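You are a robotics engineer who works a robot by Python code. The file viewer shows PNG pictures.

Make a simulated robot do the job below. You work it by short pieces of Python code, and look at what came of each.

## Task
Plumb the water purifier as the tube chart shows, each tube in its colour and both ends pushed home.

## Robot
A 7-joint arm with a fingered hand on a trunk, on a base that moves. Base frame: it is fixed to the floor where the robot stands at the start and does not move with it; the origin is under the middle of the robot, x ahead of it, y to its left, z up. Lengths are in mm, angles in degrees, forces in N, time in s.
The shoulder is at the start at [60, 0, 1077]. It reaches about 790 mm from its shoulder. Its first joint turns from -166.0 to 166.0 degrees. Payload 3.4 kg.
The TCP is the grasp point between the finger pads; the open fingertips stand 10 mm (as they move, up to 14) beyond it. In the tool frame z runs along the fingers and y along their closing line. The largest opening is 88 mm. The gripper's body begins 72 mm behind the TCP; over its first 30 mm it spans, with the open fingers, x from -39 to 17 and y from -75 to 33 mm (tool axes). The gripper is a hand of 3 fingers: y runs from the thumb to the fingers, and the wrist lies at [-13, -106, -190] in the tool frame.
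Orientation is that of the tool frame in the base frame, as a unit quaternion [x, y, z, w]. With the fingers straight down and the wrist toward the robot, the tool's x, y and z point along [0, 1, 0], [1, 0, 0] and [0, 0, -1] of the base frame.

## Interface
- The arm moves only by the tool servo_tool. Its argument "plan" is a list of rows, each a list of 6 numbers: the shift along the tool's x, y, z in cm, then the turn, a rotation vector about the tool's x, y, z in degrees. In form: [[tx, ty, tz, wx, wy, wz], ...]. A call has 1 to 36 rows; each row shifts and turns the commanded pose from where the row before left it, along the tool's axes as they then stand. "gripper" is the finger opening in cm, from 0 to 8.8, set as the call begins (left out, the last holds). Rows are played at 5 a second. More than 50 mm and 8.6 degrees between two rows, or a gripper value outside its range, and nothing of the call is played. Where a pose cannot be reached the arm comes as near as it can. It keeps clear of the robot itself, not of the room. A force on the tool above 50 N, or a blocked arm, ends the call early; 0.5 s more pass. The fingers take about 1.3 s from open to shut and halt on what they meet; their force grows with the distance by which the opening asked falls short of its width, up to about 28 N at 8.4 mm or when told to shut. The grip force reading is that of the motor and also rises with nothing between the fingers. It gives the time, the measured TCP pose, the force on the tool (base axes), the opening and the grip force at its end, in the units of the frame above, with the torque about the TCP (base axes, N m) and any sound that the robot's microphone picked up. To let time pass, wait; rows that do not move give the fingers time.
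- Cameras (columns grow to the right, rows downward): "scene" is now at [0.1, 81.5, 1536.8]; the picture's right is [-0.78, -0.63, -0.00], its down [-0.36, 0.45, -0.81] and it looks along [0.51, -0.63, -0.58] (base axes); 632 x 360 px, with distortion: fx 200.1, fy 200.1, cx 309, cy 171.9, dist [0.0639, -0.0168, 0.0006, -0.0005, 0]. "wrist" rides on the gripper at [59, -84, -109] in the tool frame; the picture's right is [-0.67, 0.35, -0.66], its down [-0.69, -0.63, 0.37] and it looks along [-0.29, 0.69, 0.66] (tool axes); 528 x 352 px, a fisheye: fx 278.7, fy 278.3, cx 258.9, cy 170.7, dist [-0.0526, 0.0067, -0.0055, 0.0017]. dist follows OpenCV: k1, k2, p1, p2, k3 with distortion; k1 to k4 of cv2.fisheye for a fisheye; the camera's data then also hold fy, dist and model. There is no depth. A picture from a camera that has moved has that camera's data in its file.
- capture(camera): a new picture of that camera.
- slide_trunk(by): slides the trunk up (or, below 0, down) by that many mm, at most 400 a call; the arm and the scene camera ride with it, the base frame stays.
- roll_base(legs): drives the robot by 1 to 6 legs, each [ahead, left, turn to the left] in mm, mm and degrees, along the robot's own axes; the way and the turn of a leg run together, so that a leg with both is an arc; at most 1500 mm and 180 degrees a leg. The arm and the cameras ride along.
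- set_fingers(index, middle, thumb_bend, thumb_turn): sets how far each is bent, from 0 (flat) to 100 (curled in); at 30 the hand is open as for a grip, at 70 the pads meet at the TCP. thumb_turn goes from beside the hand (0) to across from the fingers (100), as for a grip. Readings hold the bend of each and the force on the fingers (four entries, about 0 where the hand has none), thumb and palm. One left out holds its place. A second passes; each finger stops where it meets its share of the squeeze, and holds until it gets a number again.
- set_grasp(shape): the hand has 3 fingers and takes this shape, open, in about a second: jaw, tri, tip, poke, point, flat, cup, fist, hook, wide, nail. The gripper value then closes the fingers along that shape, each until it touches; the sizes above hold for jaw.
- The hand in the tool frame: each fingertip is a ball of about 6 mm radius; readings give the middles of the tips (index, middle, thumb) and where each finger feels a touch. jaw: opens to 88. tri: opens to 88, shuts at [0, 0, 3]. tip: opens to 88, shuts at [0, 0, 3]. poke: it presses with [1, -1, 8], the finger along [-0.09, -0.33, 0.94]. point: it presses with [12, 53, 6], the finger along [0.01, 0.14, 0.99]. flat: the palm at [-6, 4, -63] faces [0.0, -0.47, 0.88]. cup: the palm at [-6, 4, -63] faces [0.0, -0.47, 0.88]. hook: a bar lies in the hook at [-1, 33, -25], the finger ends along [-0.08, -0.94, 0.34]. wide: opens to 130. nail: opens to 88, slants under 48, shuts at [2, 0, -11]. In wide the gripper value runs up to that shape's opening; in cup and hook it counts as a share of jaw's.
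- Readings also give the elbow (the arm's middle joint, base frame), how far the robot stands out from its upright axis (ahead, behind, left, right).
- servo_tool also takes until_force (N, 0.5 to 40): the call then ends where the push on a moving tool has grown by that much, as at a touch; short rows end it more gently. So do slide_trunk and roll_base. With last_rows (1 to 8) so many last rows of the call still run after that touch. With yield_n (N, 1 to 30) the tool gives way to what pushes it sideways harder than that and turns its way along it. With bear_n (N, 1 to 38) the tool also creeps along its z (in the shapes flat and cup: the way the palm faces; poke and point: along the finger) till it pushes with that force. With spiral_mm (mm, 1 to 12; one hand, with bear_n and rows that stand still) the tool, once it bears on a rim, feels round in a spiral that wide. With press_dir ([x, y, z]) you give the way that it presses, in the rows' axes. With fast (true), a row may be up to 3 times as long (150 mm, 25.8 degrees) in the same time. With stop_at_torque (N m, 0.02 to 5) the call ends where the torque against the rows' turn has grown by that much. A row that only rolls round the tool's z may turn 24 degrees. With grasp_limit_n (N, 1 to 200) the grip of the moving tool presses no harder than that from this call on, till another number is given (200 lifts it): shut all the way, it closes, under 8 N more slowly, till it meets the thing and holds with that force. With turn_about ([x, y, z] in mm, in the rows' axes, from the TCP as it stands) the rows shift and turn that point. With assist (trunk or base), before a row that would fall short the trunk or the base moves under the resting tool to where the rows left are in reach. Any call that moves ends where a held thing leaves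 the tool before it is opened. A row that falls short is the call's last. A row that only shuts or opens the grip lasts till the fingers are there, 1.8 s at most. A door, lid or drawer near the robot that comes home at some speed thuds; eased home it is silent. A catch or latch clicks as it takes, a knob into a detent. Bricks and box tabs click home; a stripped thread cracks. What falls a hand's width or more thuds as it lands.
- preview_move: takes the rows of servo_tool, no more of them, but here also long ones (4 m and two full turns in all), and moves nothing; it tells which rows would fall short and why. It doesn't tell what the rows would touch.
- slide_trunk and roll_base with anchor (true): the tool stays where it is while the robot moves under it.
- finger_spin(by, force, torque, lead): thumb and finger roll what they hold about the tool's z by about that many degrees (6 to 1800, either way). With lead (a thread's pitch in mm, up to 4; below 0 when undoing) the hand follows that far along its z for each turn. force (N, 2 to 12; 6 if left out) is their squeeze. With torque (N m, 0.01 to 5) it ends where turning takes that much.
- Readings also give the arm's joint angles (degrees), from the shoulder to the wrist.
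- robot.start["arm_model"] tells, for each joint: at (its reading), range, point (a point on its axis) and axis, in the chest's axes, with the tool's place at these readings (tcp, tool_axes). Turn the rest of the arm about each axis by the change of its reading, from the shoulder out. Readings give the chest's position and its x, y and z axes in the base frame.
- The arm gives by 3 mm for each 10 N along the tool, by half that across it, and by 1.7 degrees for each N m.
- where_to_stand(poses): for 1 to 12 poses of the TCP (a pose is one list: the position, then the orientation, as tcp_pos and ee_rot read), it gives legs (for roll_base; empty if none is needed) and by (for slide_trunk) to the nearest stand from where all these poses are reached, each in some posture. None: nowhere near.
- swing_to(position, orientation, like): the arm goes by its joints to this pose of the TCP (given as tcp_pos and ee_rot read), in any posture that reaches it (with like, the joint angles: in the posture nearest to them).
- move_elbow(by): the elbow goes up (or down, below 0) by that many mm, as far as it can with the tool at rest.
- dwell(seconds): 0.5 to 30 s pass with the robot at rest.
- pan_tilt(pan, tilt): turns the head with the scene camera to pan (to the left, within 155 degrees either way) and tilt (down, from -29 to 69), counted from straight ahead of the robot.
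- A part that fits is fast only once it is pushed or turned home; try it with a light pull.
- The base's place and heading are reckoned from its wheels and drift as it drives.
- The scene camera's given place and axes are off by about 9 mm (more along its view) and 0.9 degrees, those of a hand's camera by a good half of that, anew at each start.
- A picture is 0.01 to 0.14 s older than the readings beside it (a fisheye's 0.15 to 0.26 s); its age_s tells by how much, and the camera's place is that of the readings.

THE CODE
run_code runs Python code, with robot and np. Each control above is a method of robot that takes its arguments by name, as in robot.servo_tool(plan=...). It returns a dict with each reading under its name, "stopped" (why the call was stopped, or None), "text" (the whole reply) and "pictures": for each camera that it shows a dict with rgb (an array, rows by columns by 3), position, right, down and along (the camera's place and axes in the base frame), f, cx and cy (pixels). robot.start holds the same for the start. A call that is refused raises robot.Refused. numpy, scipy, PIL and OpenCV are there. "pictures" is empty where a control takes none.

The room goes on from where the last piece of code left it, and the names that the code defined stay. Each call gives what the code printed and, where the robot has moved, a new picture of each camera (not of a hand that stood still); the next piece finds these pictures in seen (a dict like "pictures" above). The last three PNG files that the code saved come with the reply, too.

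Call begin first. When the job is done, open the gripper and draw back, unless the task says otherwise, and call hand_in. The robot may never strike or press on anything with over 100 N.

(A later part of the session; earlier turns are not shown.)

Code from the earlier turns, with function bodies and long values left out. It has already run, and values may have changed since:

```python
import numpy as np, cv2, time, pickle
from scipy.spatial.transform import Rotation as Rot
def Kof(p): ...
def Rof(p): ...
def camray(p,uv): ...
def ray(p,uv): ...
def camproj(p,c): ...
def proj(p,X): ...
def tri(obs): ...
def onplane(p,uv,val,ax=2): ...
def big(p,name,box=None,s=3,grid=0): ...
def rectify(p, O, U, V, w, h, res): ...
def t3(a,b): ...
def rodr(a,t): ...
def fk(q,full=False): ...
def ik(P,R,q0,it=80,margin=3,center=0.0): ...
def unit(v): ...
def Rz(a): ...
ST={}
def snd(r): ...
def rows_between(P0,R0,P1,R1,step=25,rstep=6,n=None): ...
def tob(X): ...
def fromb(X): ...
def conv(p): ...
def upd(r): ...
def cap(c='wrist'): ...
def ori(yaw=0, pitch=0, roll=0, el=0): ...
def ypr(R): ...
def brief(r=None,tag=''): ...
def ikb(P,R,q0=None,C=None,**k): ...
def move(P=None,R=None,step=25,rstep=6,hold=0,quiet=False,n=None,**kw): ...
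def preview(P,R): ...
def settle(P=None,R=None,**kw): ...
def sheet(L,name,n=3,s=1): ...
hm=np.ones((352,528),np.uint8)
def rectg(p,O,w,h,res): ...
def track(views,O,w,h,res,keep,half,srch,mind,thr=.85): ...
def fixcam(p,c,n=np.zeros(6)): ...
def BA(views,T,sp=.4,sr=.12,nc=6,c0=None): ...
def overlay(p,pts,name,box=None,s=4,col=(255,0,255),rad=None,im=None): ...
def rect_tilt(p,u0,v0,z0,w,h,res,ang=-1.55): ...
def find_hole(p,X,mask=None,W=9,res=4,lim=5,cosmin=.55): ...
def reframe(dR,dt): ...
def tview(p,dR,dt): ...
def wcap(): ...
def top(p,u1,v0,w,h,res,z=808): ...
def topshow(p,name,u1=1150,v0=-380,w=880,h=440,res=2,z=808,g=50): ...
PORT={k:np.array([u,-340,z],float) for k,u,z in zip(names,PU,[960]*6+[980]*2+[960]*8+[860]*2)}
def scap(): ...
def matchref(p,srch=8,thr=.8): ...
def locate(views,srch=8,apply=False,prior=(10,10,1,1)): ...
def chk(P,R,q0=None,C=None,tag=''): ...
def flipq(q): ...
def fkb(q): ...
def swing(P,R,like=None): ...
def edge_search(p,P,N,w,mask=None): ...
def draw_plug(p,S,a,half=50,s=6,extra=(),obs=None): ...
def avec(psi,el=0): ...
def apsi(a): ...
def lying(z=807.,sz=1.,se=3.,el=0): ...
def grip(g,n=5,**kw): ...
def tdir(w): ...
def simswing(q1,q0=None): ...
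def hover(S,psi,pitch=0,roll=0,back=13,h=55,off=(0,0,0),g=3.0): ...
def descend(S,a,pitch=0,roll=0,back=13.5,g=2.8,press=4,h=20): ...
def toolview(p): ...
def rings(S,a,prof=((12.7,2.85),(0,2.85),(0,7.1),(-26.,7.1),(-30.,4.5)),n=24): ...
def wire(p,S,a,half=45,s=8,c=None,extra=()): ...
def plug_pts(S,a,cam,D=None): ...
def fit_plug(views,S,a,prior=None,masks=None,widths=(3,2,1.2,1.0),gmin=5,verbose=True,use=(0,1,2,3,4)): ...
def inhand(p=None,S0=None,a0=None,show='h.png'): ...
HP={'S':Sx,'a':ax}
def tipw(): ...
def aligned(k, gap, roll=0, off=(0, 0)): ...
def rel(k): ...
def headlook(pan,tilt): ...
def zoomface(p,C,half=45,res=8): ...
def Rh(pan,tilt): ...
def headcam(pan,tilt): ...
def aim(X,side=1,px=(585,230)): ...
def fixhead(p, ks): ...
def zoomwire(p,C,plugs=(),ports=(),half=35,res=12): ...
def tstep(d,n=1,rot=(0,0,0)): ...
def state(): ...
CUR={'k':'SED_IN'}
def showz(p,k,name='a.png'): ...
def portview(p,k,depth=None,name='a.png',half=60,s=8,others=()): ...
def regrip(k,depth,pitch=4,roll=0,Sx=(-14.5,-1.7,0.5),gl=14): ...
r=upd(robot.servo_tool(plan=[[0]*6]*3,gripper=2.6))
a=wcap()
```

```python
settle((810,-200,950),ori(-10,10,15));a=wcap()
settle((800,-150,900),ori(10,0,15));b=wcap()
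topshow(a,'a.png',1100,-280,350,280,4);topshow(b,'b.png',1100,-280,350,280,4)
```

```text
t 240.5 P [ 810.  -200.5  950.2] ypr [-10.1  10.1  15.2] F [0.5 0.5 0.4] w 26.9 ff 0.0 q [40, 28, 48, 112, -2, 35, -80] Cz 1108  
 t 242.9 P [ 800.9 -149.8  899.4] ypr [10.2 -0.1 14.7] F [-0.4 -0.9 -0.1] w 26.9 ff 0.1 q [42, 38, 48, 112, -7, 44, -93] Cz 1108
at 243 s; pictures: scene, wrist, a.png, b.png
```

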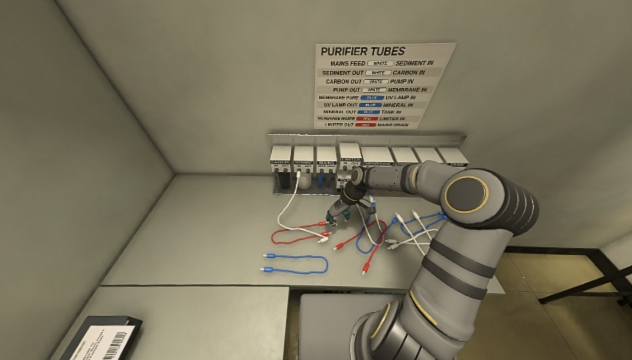

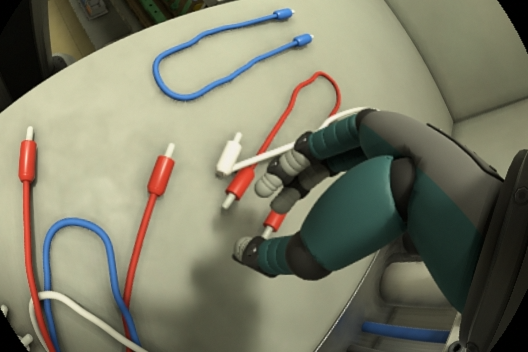

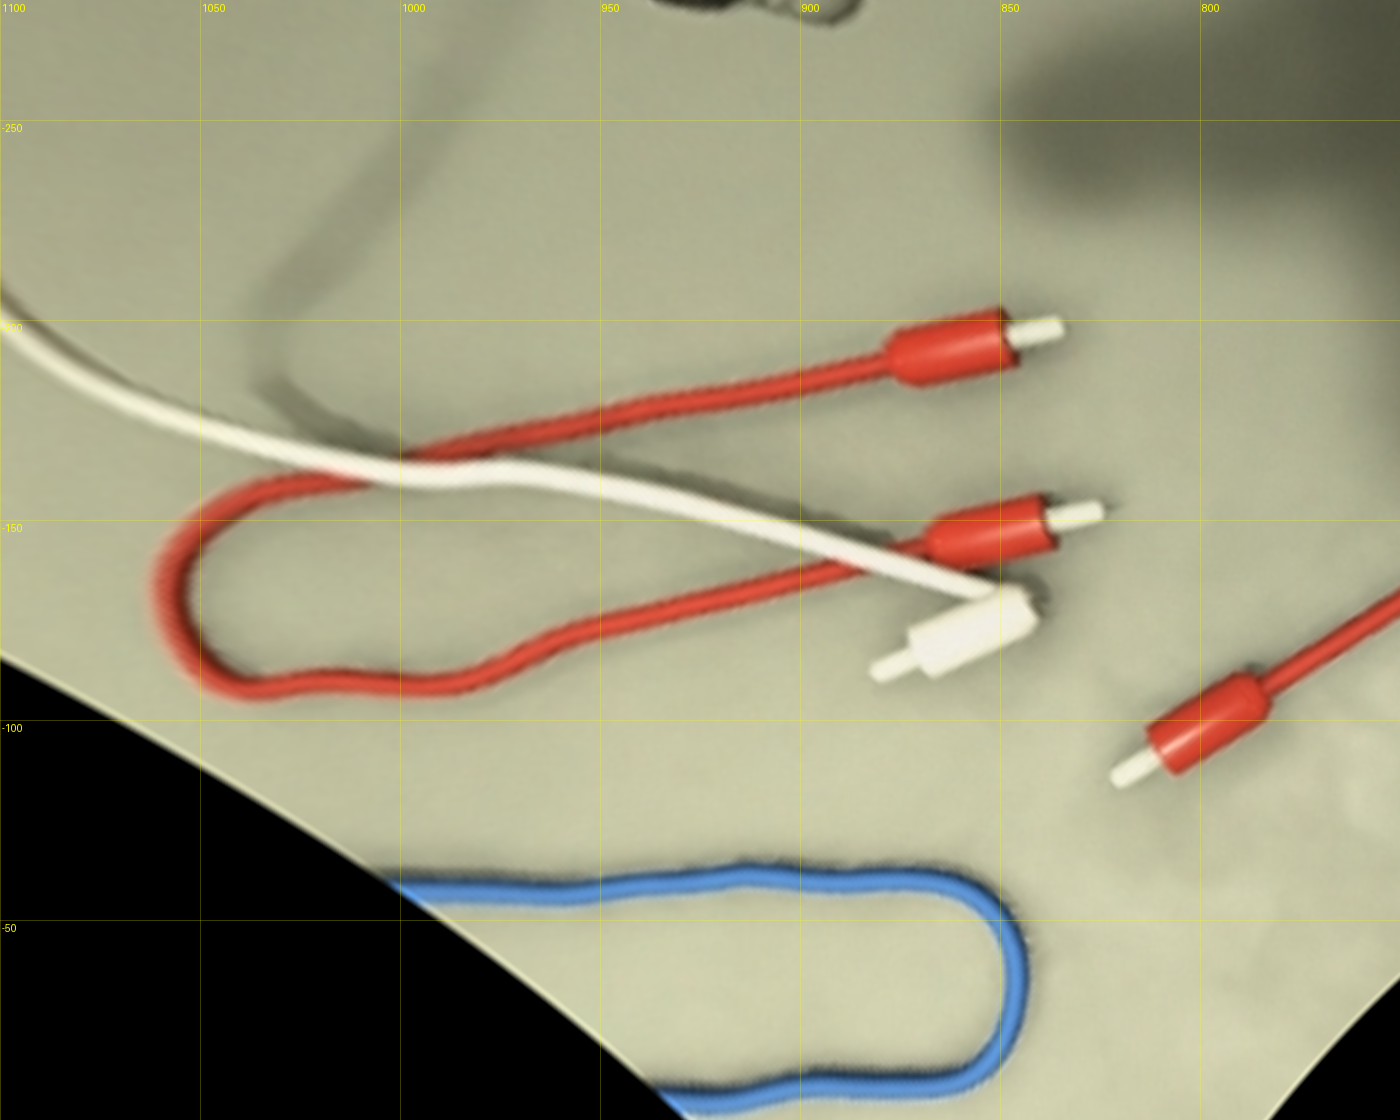

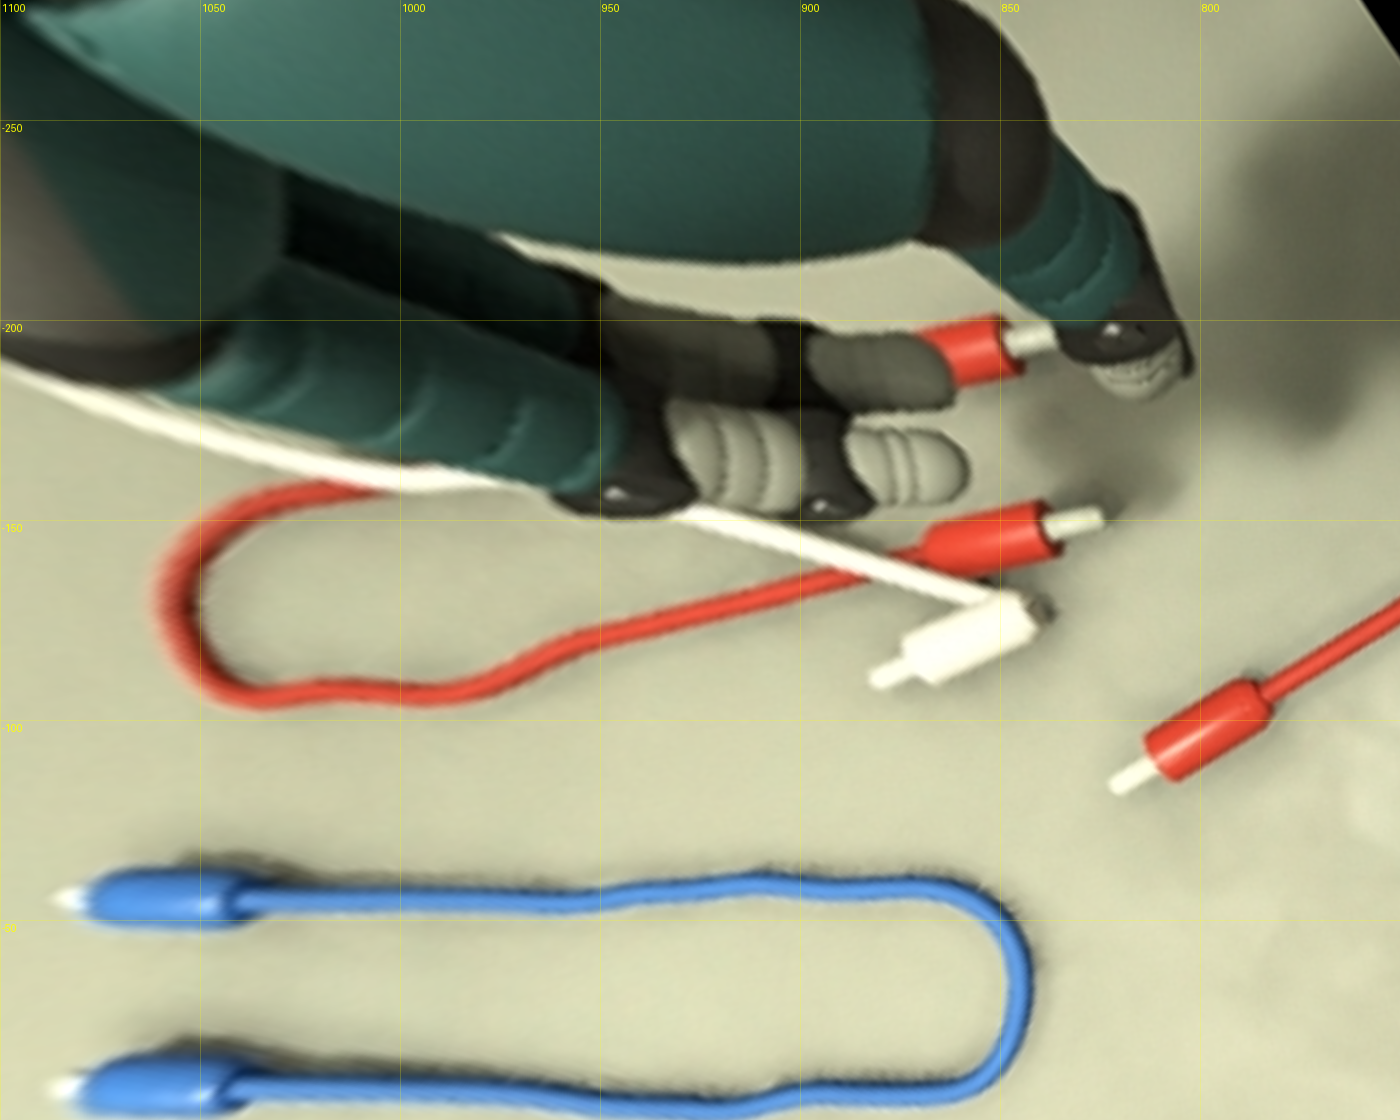

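```python
S_,a_=fit_plug([a,b],(869,-116,807),avec(115),prior=lying(),masks=[hm,hm],use=(0,1,2,3))
J=S_-a_*30;print(J)
upd(robot.set_grasp(shape='poke'));print(ST['r']['fingertips'])
R=ori(-20,0,-10);tp=np.array(ST['r']['fingertips'][0])
def arcpt(ps,rad=37,lag=11,z=808.5):
    a=avec(ps);n=np.array([a[1],-a[0],0]);X_=J+a*rad+n*lag;X_[2]=z;return X_
ps0=apsi(a_)[0];print(arcpt(ps0),arcpt(185))
settle(arcpt(ps0,z=835)-R@tp,R);c_=wcap();overlay(c_,[arcpt(ps0,z=807),ST['P']+ST['R']@tp],'a.png',(150,120,350,300),5,rad=6)
```

```text
fit S [ 871.05 -116.12  805.01] a [0.899, 0.434, 0.051] psi,el [115.8   2.9] n [[20, 10, 6, 3, 0], [19, 10, 6, 3, 0]] rms 0.84
[ 844.07 -129.15  803.47]
[[1.1, 3.7, 3.5], [-6.8, -2.7, -36.6], [10.7, 1.9, -32.6]]
[ 882.17 -122.97  808.5 ] [851.81 -91.33 808.5 ]
 t 247.6 P [ 878.7 -122.8  837. ] ypr [-20.    0.1  -9.8] F [ 0.2  0.6 -0.1] w 0.0 ff 0.0 q [58, 61, 56, 129, 6, 6, -96] Cz 1108
at 248 s; pictures: scene, wrist, a.png
```

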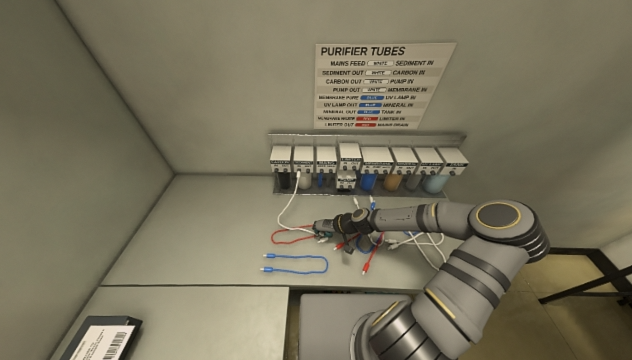

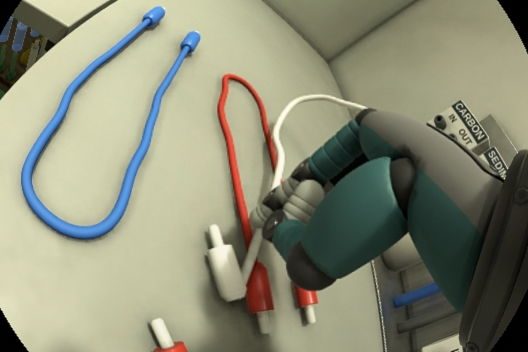

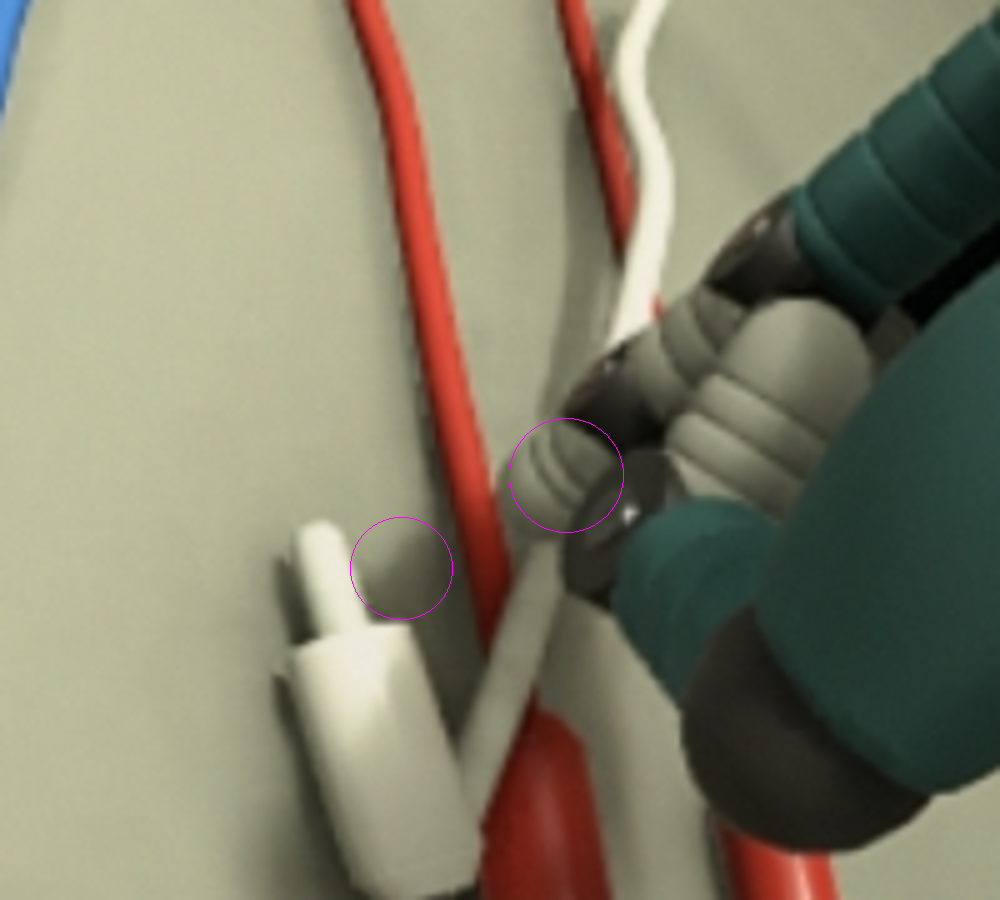

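```python
def path(pts,step=10,rstep=6,hold=0,**kw):
    rows=[];P0,R0=ST['P'],ST['R']
    for P1,R1 in pts:
        P1=np.array(P1,float);R1=R0 if R1 is None else R1;rows+=rows_between(P0,R0,P1,R1,step,rstep);P0,R0=P1,R1
    rows+=[[0]*6]*hold
    while rows:
        r=upd(robot.servo_tool(plan=rows[:36],**kw));rows=rows[36:]
        if r['stopped']:break
    brief(r,'path err %.1f'%np.linalg.norm(ST['P']-P0));return r
R=ori(-20,0,5)
settle(arcpt(ps0,z=822)-R@tp,R)
path([(arcpt(ps0,z=808.5)-R@tp,R)],step=4,hold=1,until_force=4)
if not ST['r']['stopped']:
    path([(arcpt(p_,z=808.5)-R@tp,R) for p_ in np.arange(ps0+8,192,8)],step=7,hold=2,until_force=6)
move(ST['P']+[3,0,40],step=15,quiet=True)
settle((800,-150,900),ori(10,0,15));b=wcap();topshow(b,'b.png',1000,-230,250,200,4)
```

```text
t 248.9 P [ 878.9 -123.1  825.2] ypr [-20.1   0.2   4.9] F [-0.7 -0.9  0.3] w 0.0 ff 0.1 q [35, 45, 43, 126, 12, 7, -84] Cz 1108  
path err 1.6 t 250.1 P [ 877.4 -121.9  812. ] ypr [-20.    0.2   4.9] F [ 0.3  0.  -0.1] w 0.0 ff 0.1 q [34, 48, 42, 125, 10, 6, -85] Cz 1108  
path err 1.7 t 252.6 P [847.9 -90.2 812.7] ypr [-20.1  -0.4   5.1] F [ 0.   0.4 -0.5] w 0.0 ff 0.1 q [44, 47, 45, 133, 8, 4, -88] Cz 1108  
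 t 256.5 P [ 799.7 -150.8  899.7] ypr [ 9.9  0.2 15.2] F [ 0.5  0.3 -1. ] w 0.0 ff 0.0 q [40, 36, 46, 112, -5, 44, -94] Cz 1108
at 257 s; pictures: scene, wrist, b.png
```

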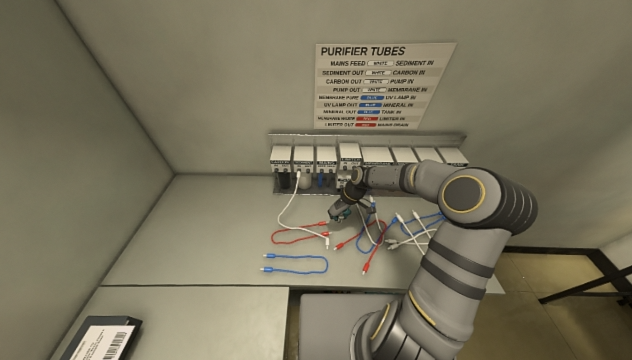

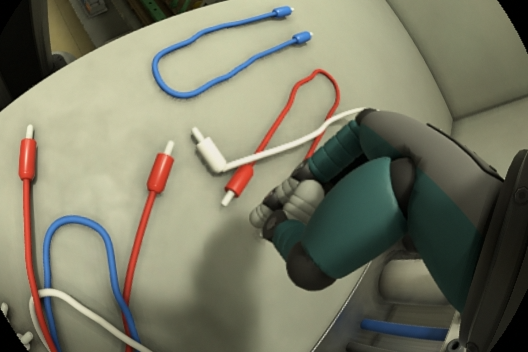

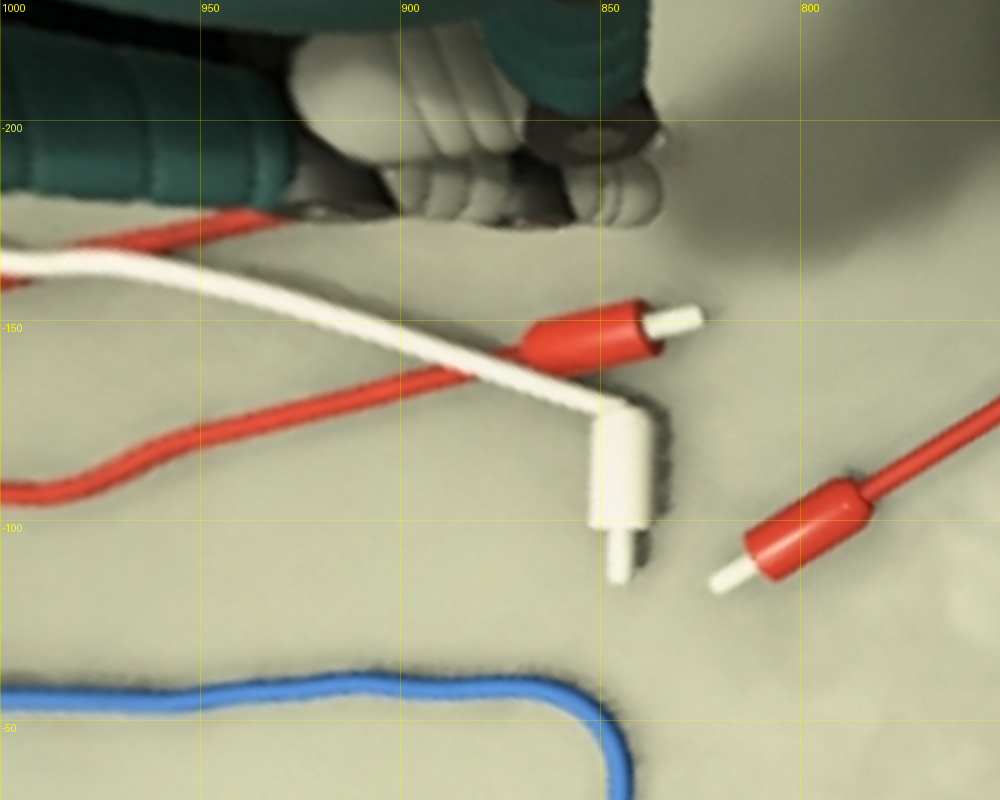

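```python
move((790,-200,980),ori(-40,0,-15),quiet=True)
upd(robot.set_grasp(shape='tri'));upd(robot.servo_tool(plan=[[0]*6]*2,gripper=2.8))
r=upd(robot.roll_base(legs=[[22,0,0]]));brief();print(ST['C'])
settle((770,-235,1000),ori(-45,0,-20));a=wcap();settle((700,-235,1000),ori(-55,0,-20));b=wcap()
locate([a,b],8,apply=True,prior=(10,10,.2,1))
print(preview((845,-100,900),ori(-120)))
chk((845,-110,810),ori(-180),np.array([-60,50,-50,110,0,30,100.]))
```

```text
t 263.1 P [ 789.2 -223.6  978.7] ypr [-40.   -0.3 -14.5] F [ 0.6  0.7 -0.1] w 28.6 ff 0.0 q [78, 37, 70, 124, 34, 22, -97] Cz 1107  
[ 740.82  242.63 1107.3 ]
 t 265.1 P [ 771.  -233.6 1000.8] ypr [-45.    0.1 -20.3] F [-0.4 -0.9  0.5] w 28.6 ff 0.1 q [86, 41, 77, 126, 37, 19, -101] Cz 1107  
 t 266.4 P [ 699.3 -234.8  999.4] ypr [-54.8   0.3 -19.7] F [ 0.1 -0.1 -0.7] w 28.6 ff 0.1 q [95, 41, 76, 125, 36, 19, -100] Cz 1107  
locate [79, 120] z [-0.1  -0.1  -0.03  0.02] sd [0.68 0.37 0.18 0.08] at tcp [ 0.03 -0.09 -0.03] med 0.15
would fall short: row 4, 5, 6, 7, 8, 9 (row 4: joint 4 at its end (1 is at the shoulder); short by 16.0 mm and 5.0 degrees; another posture of the arm reaches the last pose; with assist the robot looks for a place from which the rows are in reach)
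fingertips at the last pose, as now bent (base frame): [[826.0, -231.0, 897.0], [815.0, -223.0, 897.0], [846.0, -195.0, 898.0]]
 q [-82  61 -51 116  22  48 113] e 0.0 elbow [ 977.  129. 1214.] wrist [ 951.  -97. 1000.] ext 365
at 266 s; pictures: scene, wrist
```

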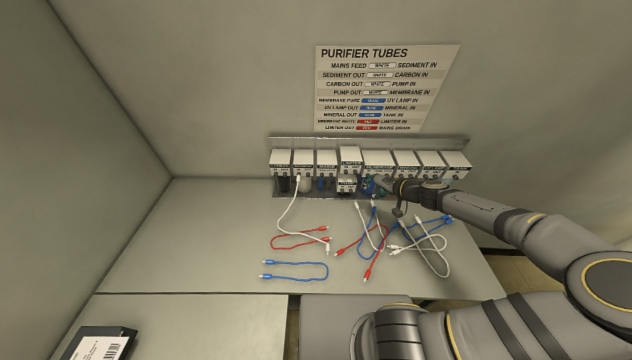

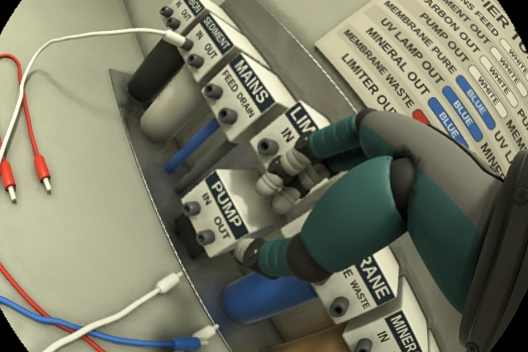

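```python
def pv(pts,step=30,rstep=8):
    rows=[];P0,R0=ST['P'],ST['R']
    for P1,R1 in pts:
        P1=np.array(P1,float);rows+=rows_between(P0,R0,P1,R1,step,rstep);P0,R0=P1,R1
    if len(rows)>36:
        rows=[];P0,R0=ST['P'],ST['R']
        for P1,R1 in pts:
            P1=np.array(P1,float);rows+=rows_between(P0,R0,P1,R1,80,20);P0,R0=P1,R1
    t=robot.preview_move(plan=rows[:36])['text'].split('\n')[0];print(t);return t.startswith('every')
pts=[((850,-250,920),ori(-50)),((880,-245,900),ori(-95)),((870,-170,880),ori(-140)),((845,-95,860),ori(-179))]
if pv(pts):
    path(pts,step=25,rstep=7,hold=2);a=wcap()
    S_,a_=fit_plug([a],(845,-98,807),avec(180),prior=lying(sz=.3,se=2),masks=[hm],use=(0,1,2,3));big(draw_plug(a,S_,a_),'a.png',s=1)
```

```text
every row is in reach
path err 3.1 t 272.5 P [848.  -94.2 860. ] ypr [-179.3    0.1    0.1] F [ 0.  -0.7 -0.2] w 28.6 ff 0.2 q [-104, 84, -79, 122, 53, 70, 84] Cz 1099  
fit S [843.79 -96.4  807.09] a [0.015, 1.0, -0.018] psi,el [179.1  -1. ] n [[20, 9, 5, 0, 0]] rms 0.75
at 272 s; pictures: scene, wrist, a.png
```

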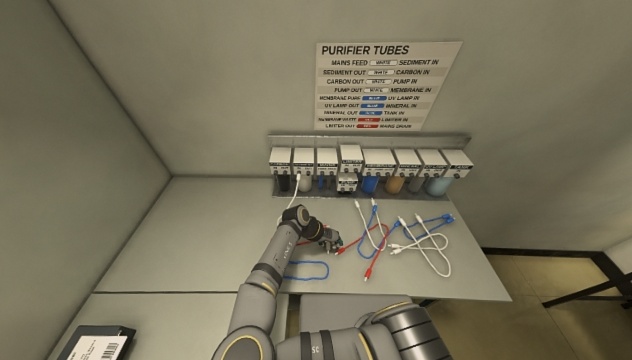

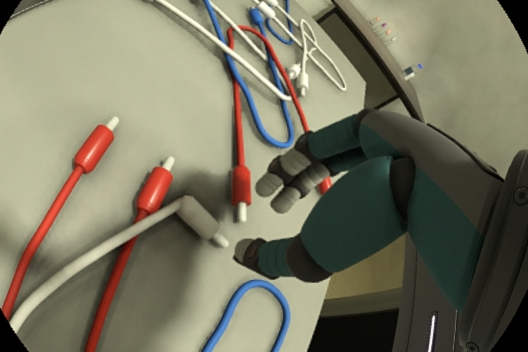

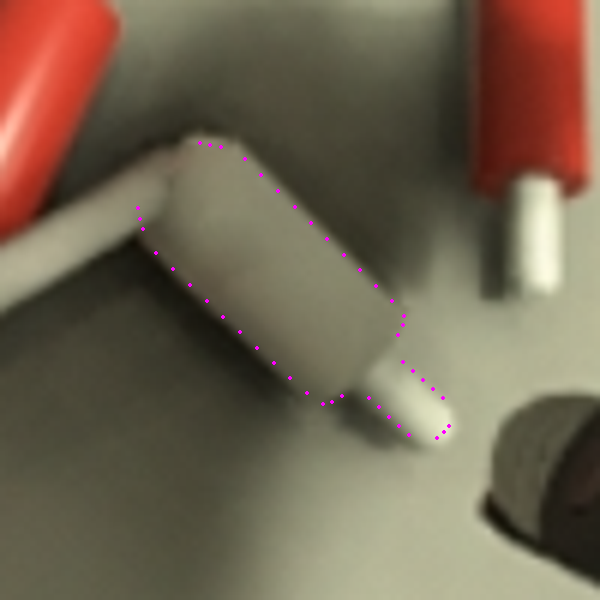

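```python
def psin(ps,ref=-70):
    while ps>ref+180:ps-=360
    while ps<ref-180:ps+=360
    return ps
def fine(P,R,step=25,rstep=7,tol=1.0,**kw):
    P=np.array(P,float);move(P,R,step=step,rstep=rstep,hold=1,quiet=True,**kw)
    if not ST['r']['stopped'] and (tol<np.linalg.norm(ST['P']-P)<10 or Rot.from_matrix(ST['R'].T@R).magnitude()>np.radians(.6)): move(P,R,hold=1,quiet=True)
def pick(S,a,pitch=0,roll=0,back=14,g=2.6,gl=12,h=16,zmin=803,press=4):
    S=np.array(S,float);ps=apsi(a)[0];R=ori(ps,pitch,roll);G=S-unit(a)*back-R@np.array([0,-1.0,0])*[1,1,0]
    fine(G+[0,0,h+4],R,gripper=g)
    r=upd(robot.servo_tool(plan=rows_between(ST['P'],ST['R'],np.array([G[0],G[1],zmin]),R,step=3),until_force=3))
    r=upd(robot.servo_tool(plan=[[0]*6]*3,bear_n=press,press_dir=tdir([0,0,-1])));brief(r,'down');print('   ',r['finger forces'],r.get('touch'))
    St=(S-ST['P'])@ST['R'];at=a@ST['R'];print('   plug in tool',St.round(1),at.round(3))
    if ST['P'][2]>813.5+2*abs(pitch)/15 and zmin<805: print('NOT DOWN');return False
    r=upd(robot.servo_tool(plan=[[0]*6]*2,gripper=0,grasp_limit_n=gl,bear_n=press,press_dir=tdir([0,0,-1])));brief(r,'shut');print('   ',r['fingertips'],r['finger forces'],r.get('touch'))
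    HP['S']=np.array([St[0],-1.8,St[2]-.6]);at[1]=0;HP['a']=unit(at);CUR['t0']=r['time']
    return r['gripper_width']>4
def held(): return ST['r']['gripper_width']>3 and not (ST['r']['stopped'] and 'left' in ST['r']['stopped'])
CUR['k']='FEED'
if pick(S_,a_):
    P,R=aligned('FEED',14)
    path([(ST['P']+[0,0,15],None),((860,-150,865),ori(-150)),((880,-235,905),ori(-95)),((865,-265,945),ori(-45)),(P,R)],step=30,rstep=8,hold=1)
    state();a=wcap();inhand();print(rel('FEED'));portview(a,'FEED',None,half=90,s=5,others=['DRAIN'])
```

```text
down t 277.1 P [ 842.8 -111.2  809.7] ypr [178.7  -0.5   0.3] F [-0.3 -0.3  5.2] w 25.4 ff 0.1 q [-97, 88, -70, 116, 58, 65, 89] Cz 1105  
    [1.9, 2.7, 0.1, 0.0, 0.0, 0.1] [[6.9, 21.0, 10.1], [-10.8, 18.5, 10.0], None]
   plug in tool [-14.9  -0.6   2.4] [-1.    0.01  0.01]
shut t 278.6 P [ 842.3 -111.7  810.4] ypr [178.9  -0.5   0.5] F [-0.9 -0.   3.6] w 7.9 ff 12.4 q [-97, 88, -70, 116, 58, 65, 88] Cz 1105  
    [[6.2, 7.6, 4.4], [-8.9, 8.8, 3.1], [-0.7, -12.8, 2.5]] [11.1, 4.9, 0.0, 0.1, 12.0, 0.0] [[6.1, 7.2, 5.6], [-7.8, 6.4, 3.7], [0.2, -9.1, 2.8]]
path err 2.5 t 284.5 P [ 871.9 -298.7  960.4] ypr [-0.   0.2  0.1] F [ 0.2  0.7 -0.1] w 7.0 ff 12.1 q [11, 45, 18, 75, 28, 62, -100] Cz 1104  
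 t 284.5 P [ 871.9 -298.7  960.4] ypr [-0.   0.2  0.1] F [ 0.2  0.7 -0.1] w 7.0 ff 12.1 q [11, 45, 18, 75, 28, 62, -100] Cz 1104  
   tip [ 2.  13.4 -1.6] T [-0.01  0.01  0.03] tips [[8.0, 8.9, 3.7], [-8.9, 8.8, 3.1], [-0.7, -12.8, 2.5]] ff [7.3, 5.0, 0.0, 0.0, 12.2, 0.0] touch [[8.1, 5.0, 4.3], [-7.9, 5.5, 3.0], [0.1, -8.9, 2.6]]
inhand S [-15.82  -2.08   2.95] yaw -0.3 pitch 0.7 tip [-28.51  -2.14   3.1 ] yc -2.0 n [9 6]
[ 1.6 12.5 -2.7]
at 285 s; pictures: scene, wrist, h.png, a.png
```

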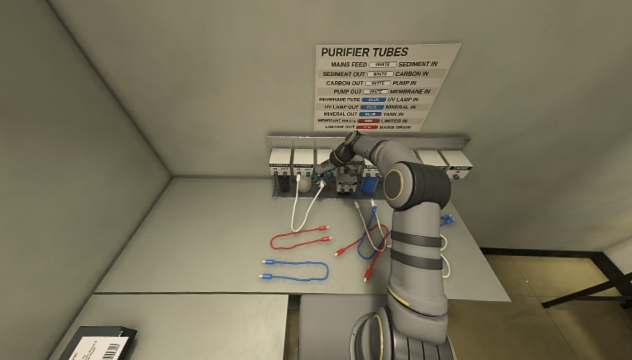

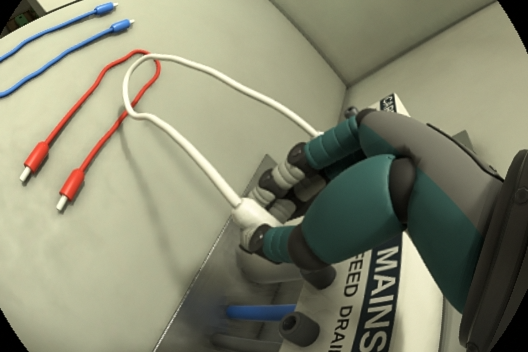

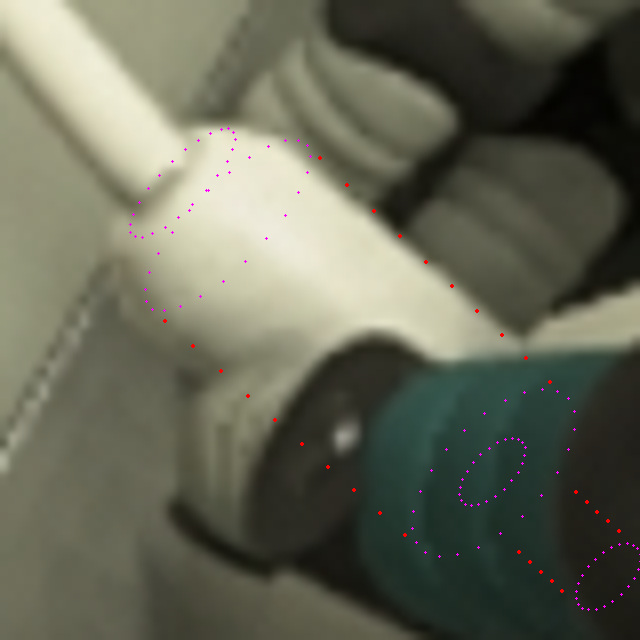

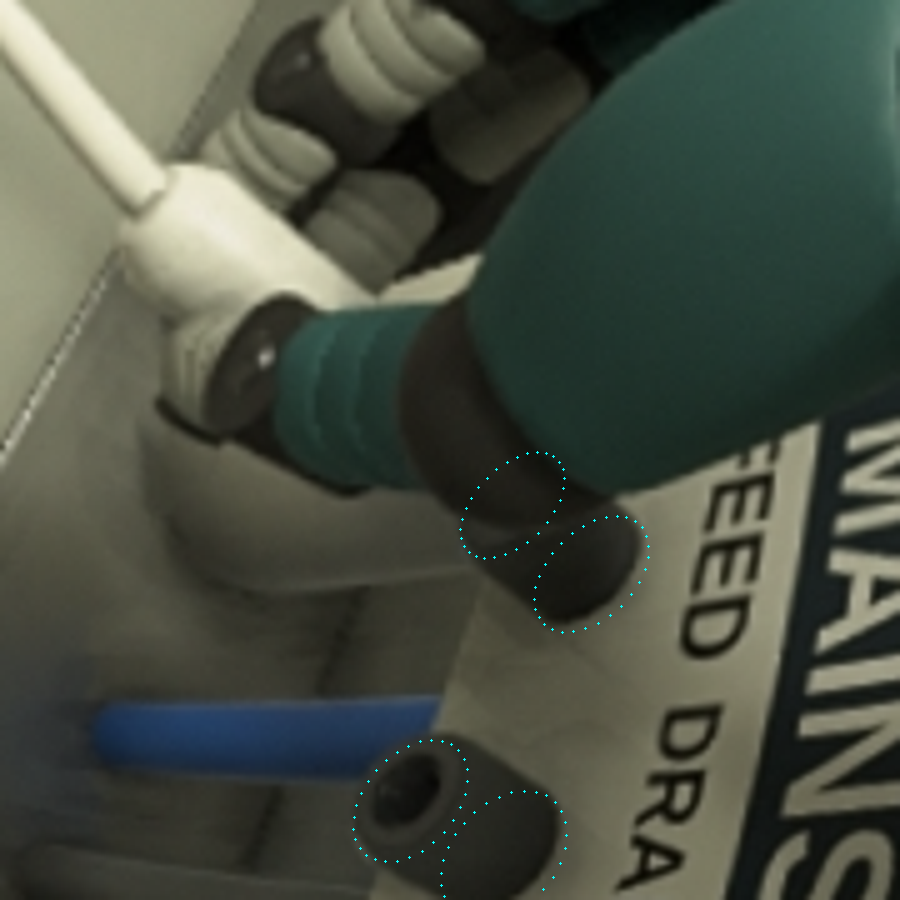

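```python
def line(tag=''):
    r=ST['r'];print(tag,'t',r['time'],'tip',rel(CUR['k']),'F',ST['F'].round(1),'T',ST['T'].round(2),'w',r['gripper_width'],'x',[t[0] for t in r['fingertips']],(r['stopped'] or '')[:40],r.get('heard',''))
def enter(k,roll=0,off=(0,0),tries=4):
    CUR['k']=k;P,R=aligned(k,4.5,roll,off);fine(P,R,step=10,tol=.8);line('pre')
    r=upd(robot.servo_tool(plan=tstep((0,-12.5,0),6)+[[0]*6],until_force=6));line('in')
    for i in range(tries):
        if not held():return False
        d=-rel(k)[1];F=ST['F']
        if d>5 and np.hypot(F[0],F[2])<2.0:return True
        l=np.array([F[0],0,F[2]]);n=np.linalg.norm(l);l=l/n*min(n*.35,1.2) if n>.9 else l*0
        r=upd(robot.servo_tool(plan=tstep(l,1)+[[0]*6]*3,bear_n=6,press_dir=tdir([0,-1,0])));line('adj %s'%l.round(1))
    return -rel(k)[1]>5
enter('FEED');a=wcap();inhand();print(rel('FEED'))
```

```text
pre t 286.0 tip [-0.9  3.4 -0.2] F [0.1 0.2 0. ] T [ 0.02 -0.02  0.01] w 7.0 x [8.0, -8.9, -0.7]  
in t 288.0 tip [-0.  -6.3  0. ] F [ 0.4  4.6 -0.6] T [0.03 0.   0.02] w 7.0 x [7.0, -8.9, 1.2]  
inhand S [-14.99  -2.14   3.92] yaw -0.6 pitch 2.9 tip [-27.67  -2.27   4.57] yc -2.0 n [10  6]
[-0.1 -5.4 -1.4]
at 288 s; pictures: scene, wrist, h.png
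```

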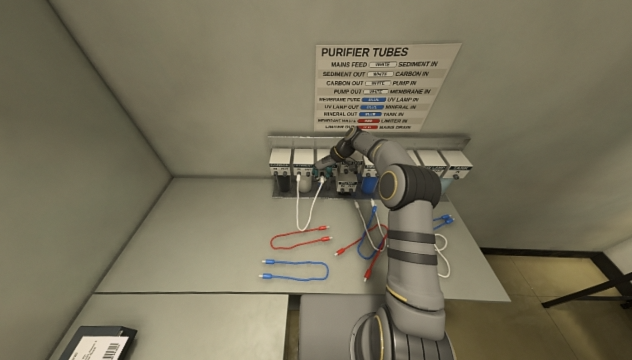

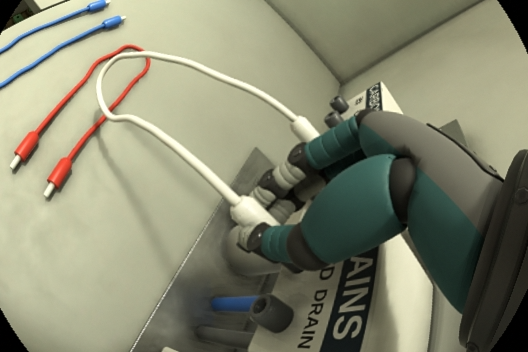

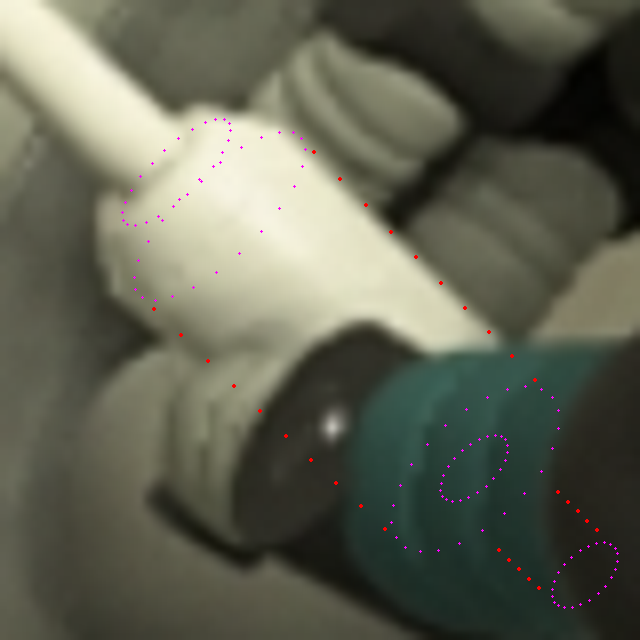

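```python
def home(k,f=23,gl=18,n=4):
    CUR['k']=k;snap=False
    for i in range(n):
        F=ST['F'];l=np.array([F[0],0,F[2]]);nn=np.linalg.norm(l);l=l/nn*min(nn*.25,.8) if nn>1.5 else l*0
        r=upd(robot.servo_tool(plan=tstep(l,1)+[[0]*6]*(4 if i==0 else 2),bear_n=f,grasp_limit_n=gl,press_dir=tdir([0,-1,0])));line('push')
        if r.get('heard'):snap='snap' in str(r['heard']);break
        if not held() or abs(ST['T'][2])>.17 or ST['P'][1]<-334:break
    return snap
def release(pull=True,up=(0,12,35),g=2.6):
    F=ST['F'][1]
    r=upd(robot.servo_tool(plan=tstep((0,max(F,0)*.22,0),1)+[[0]*6]));line('ease')
    if pull:
        r=upd(robot.servo_tool(plan=[[0]*6]*4,bear_n=4,press_dir=tdir([0,1,0])));line('pull')
    r=upd(robot.servo_tool(plan=[[0]*6]*2,gripper=g));line('open')
    ST['wopen']=wcap()
    move(ST['P']+up,step=12,quiet=True)
ok=home('FEED');print(ok)
if ok:
    release();portview(ST['wopen'],'FEED',11.5,half=90,s=5,others=['DRAIN'])
```

```text
push t 289.2 tip [ -1.  -11.2  -1.4] F [-0.9 14.3  0. ] T [0.06 0.02 0.03] w 6.6 x [9.2, -6.9, 2.6]  
push t 290.1 tip [ -0.8 -16.4  -0.1] F [-0.3 14.  -0.8] T [0.04 0.04 0.03] w 7.2 x [3.3, -6.9, 2.6]  snap
True
ease t 290.7 tip [ -1.1 -13.3  -0.6] F [-0.4  8.  -0.6] T [0.01 0.01 0.  ] w 6.9 x [5.4, -6.9, 0.9]  
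pull t 291.8 tip [ -1.5 -10.2   0.4] F [-1.4 -5.4 -1.2] T [ 0.03  0.02 -0.13] w 6.8 x [5.4, -6.9, -2.0]  
open t 293.7 tip [ -1.5 -10.   -0.1] F [-0.3  0.1 -0.2] T [-0.03 -0.02  0.02] w 23.5 x [6.7, -6.4, -0.2]
at 295 s; pictures: scene, wrist, a.png
```

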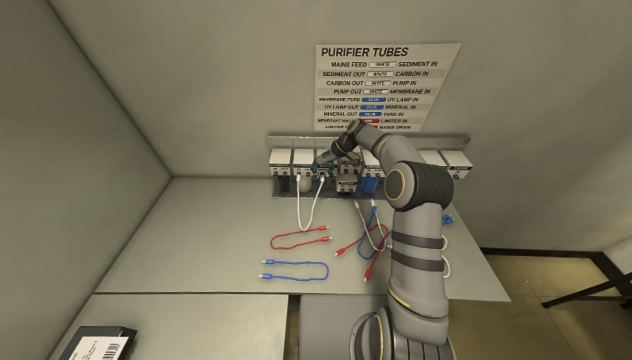

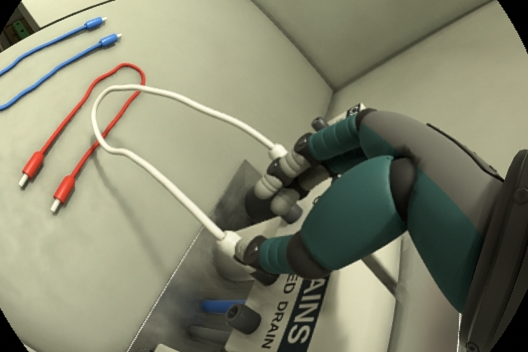

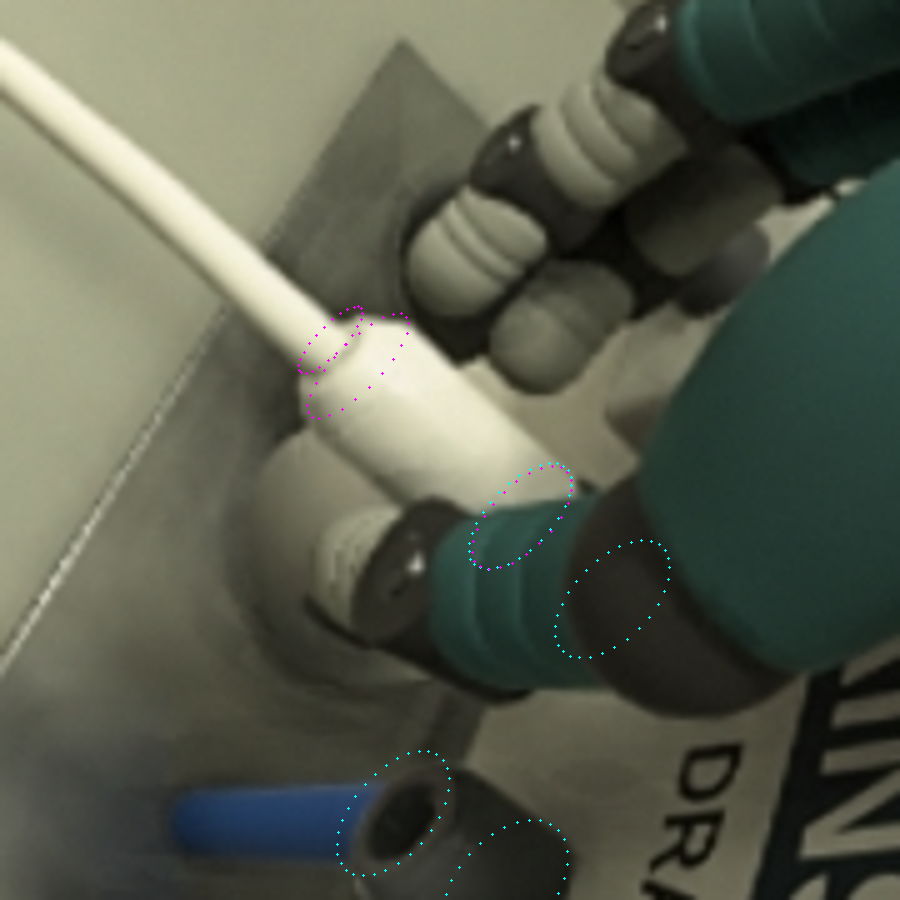

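```python
move((800,-270,1010),ori(-20,5,0),quiet=True)
HV=[]
for P,a_ in [((690,-250,960),(-35,0,25)),((580,-235,940),(-10,5,25)),((480,-215,930),(-15,10,25)),((440,-140,920),(-50,0,25))]:
    if not pv([(P,ori(*a_))]):break
    fine(P,ori(*a_),tol=5);brief();HV.append(wcap())
sheet(HV,'a.png',n=2,s=1.8)
```

```text
every row is in reach
 t 297.8 P [ 689.1 -251.8  961.3] ypr [-34.7   0.2  25. ] F [-0.5  0.7 -0.6] w 23.5 ff 0.2 q [13, 30, 3, 92, 12, 54, -71] Cz 1106  
every row is in reach
 t 299.3 P [ 580.4 -234.1  940.1] ypr [-10.3   4.9  25.1] F [-0.1 -0.9 -0.2] w 23.5 ff 0.1 q [30, 33, 7, 91, 11, 55, -112] Cz 1106  
every row is in reach
 t 300.7 P [ 479.6 -214.7  929.1] ypr [-14.9   9.6  24.8] F [-0.4  0.7  1.2] w 23.5 ff 0.1 q [42, 38, 6, 86, 14, 54, -124] Cz 1105  
every row is in reach
 t 302.8 P [ 440.3 -139.9  921.6] ypr [-49.8  -0.2  25. ] F [-0.   0.8 -0.4] w 23.5 ff 0.0 q [44, 37, -4, 90, 18, 54, -96] Cz 1105
at 303 s; pictures: scene, wrist, a.png
```

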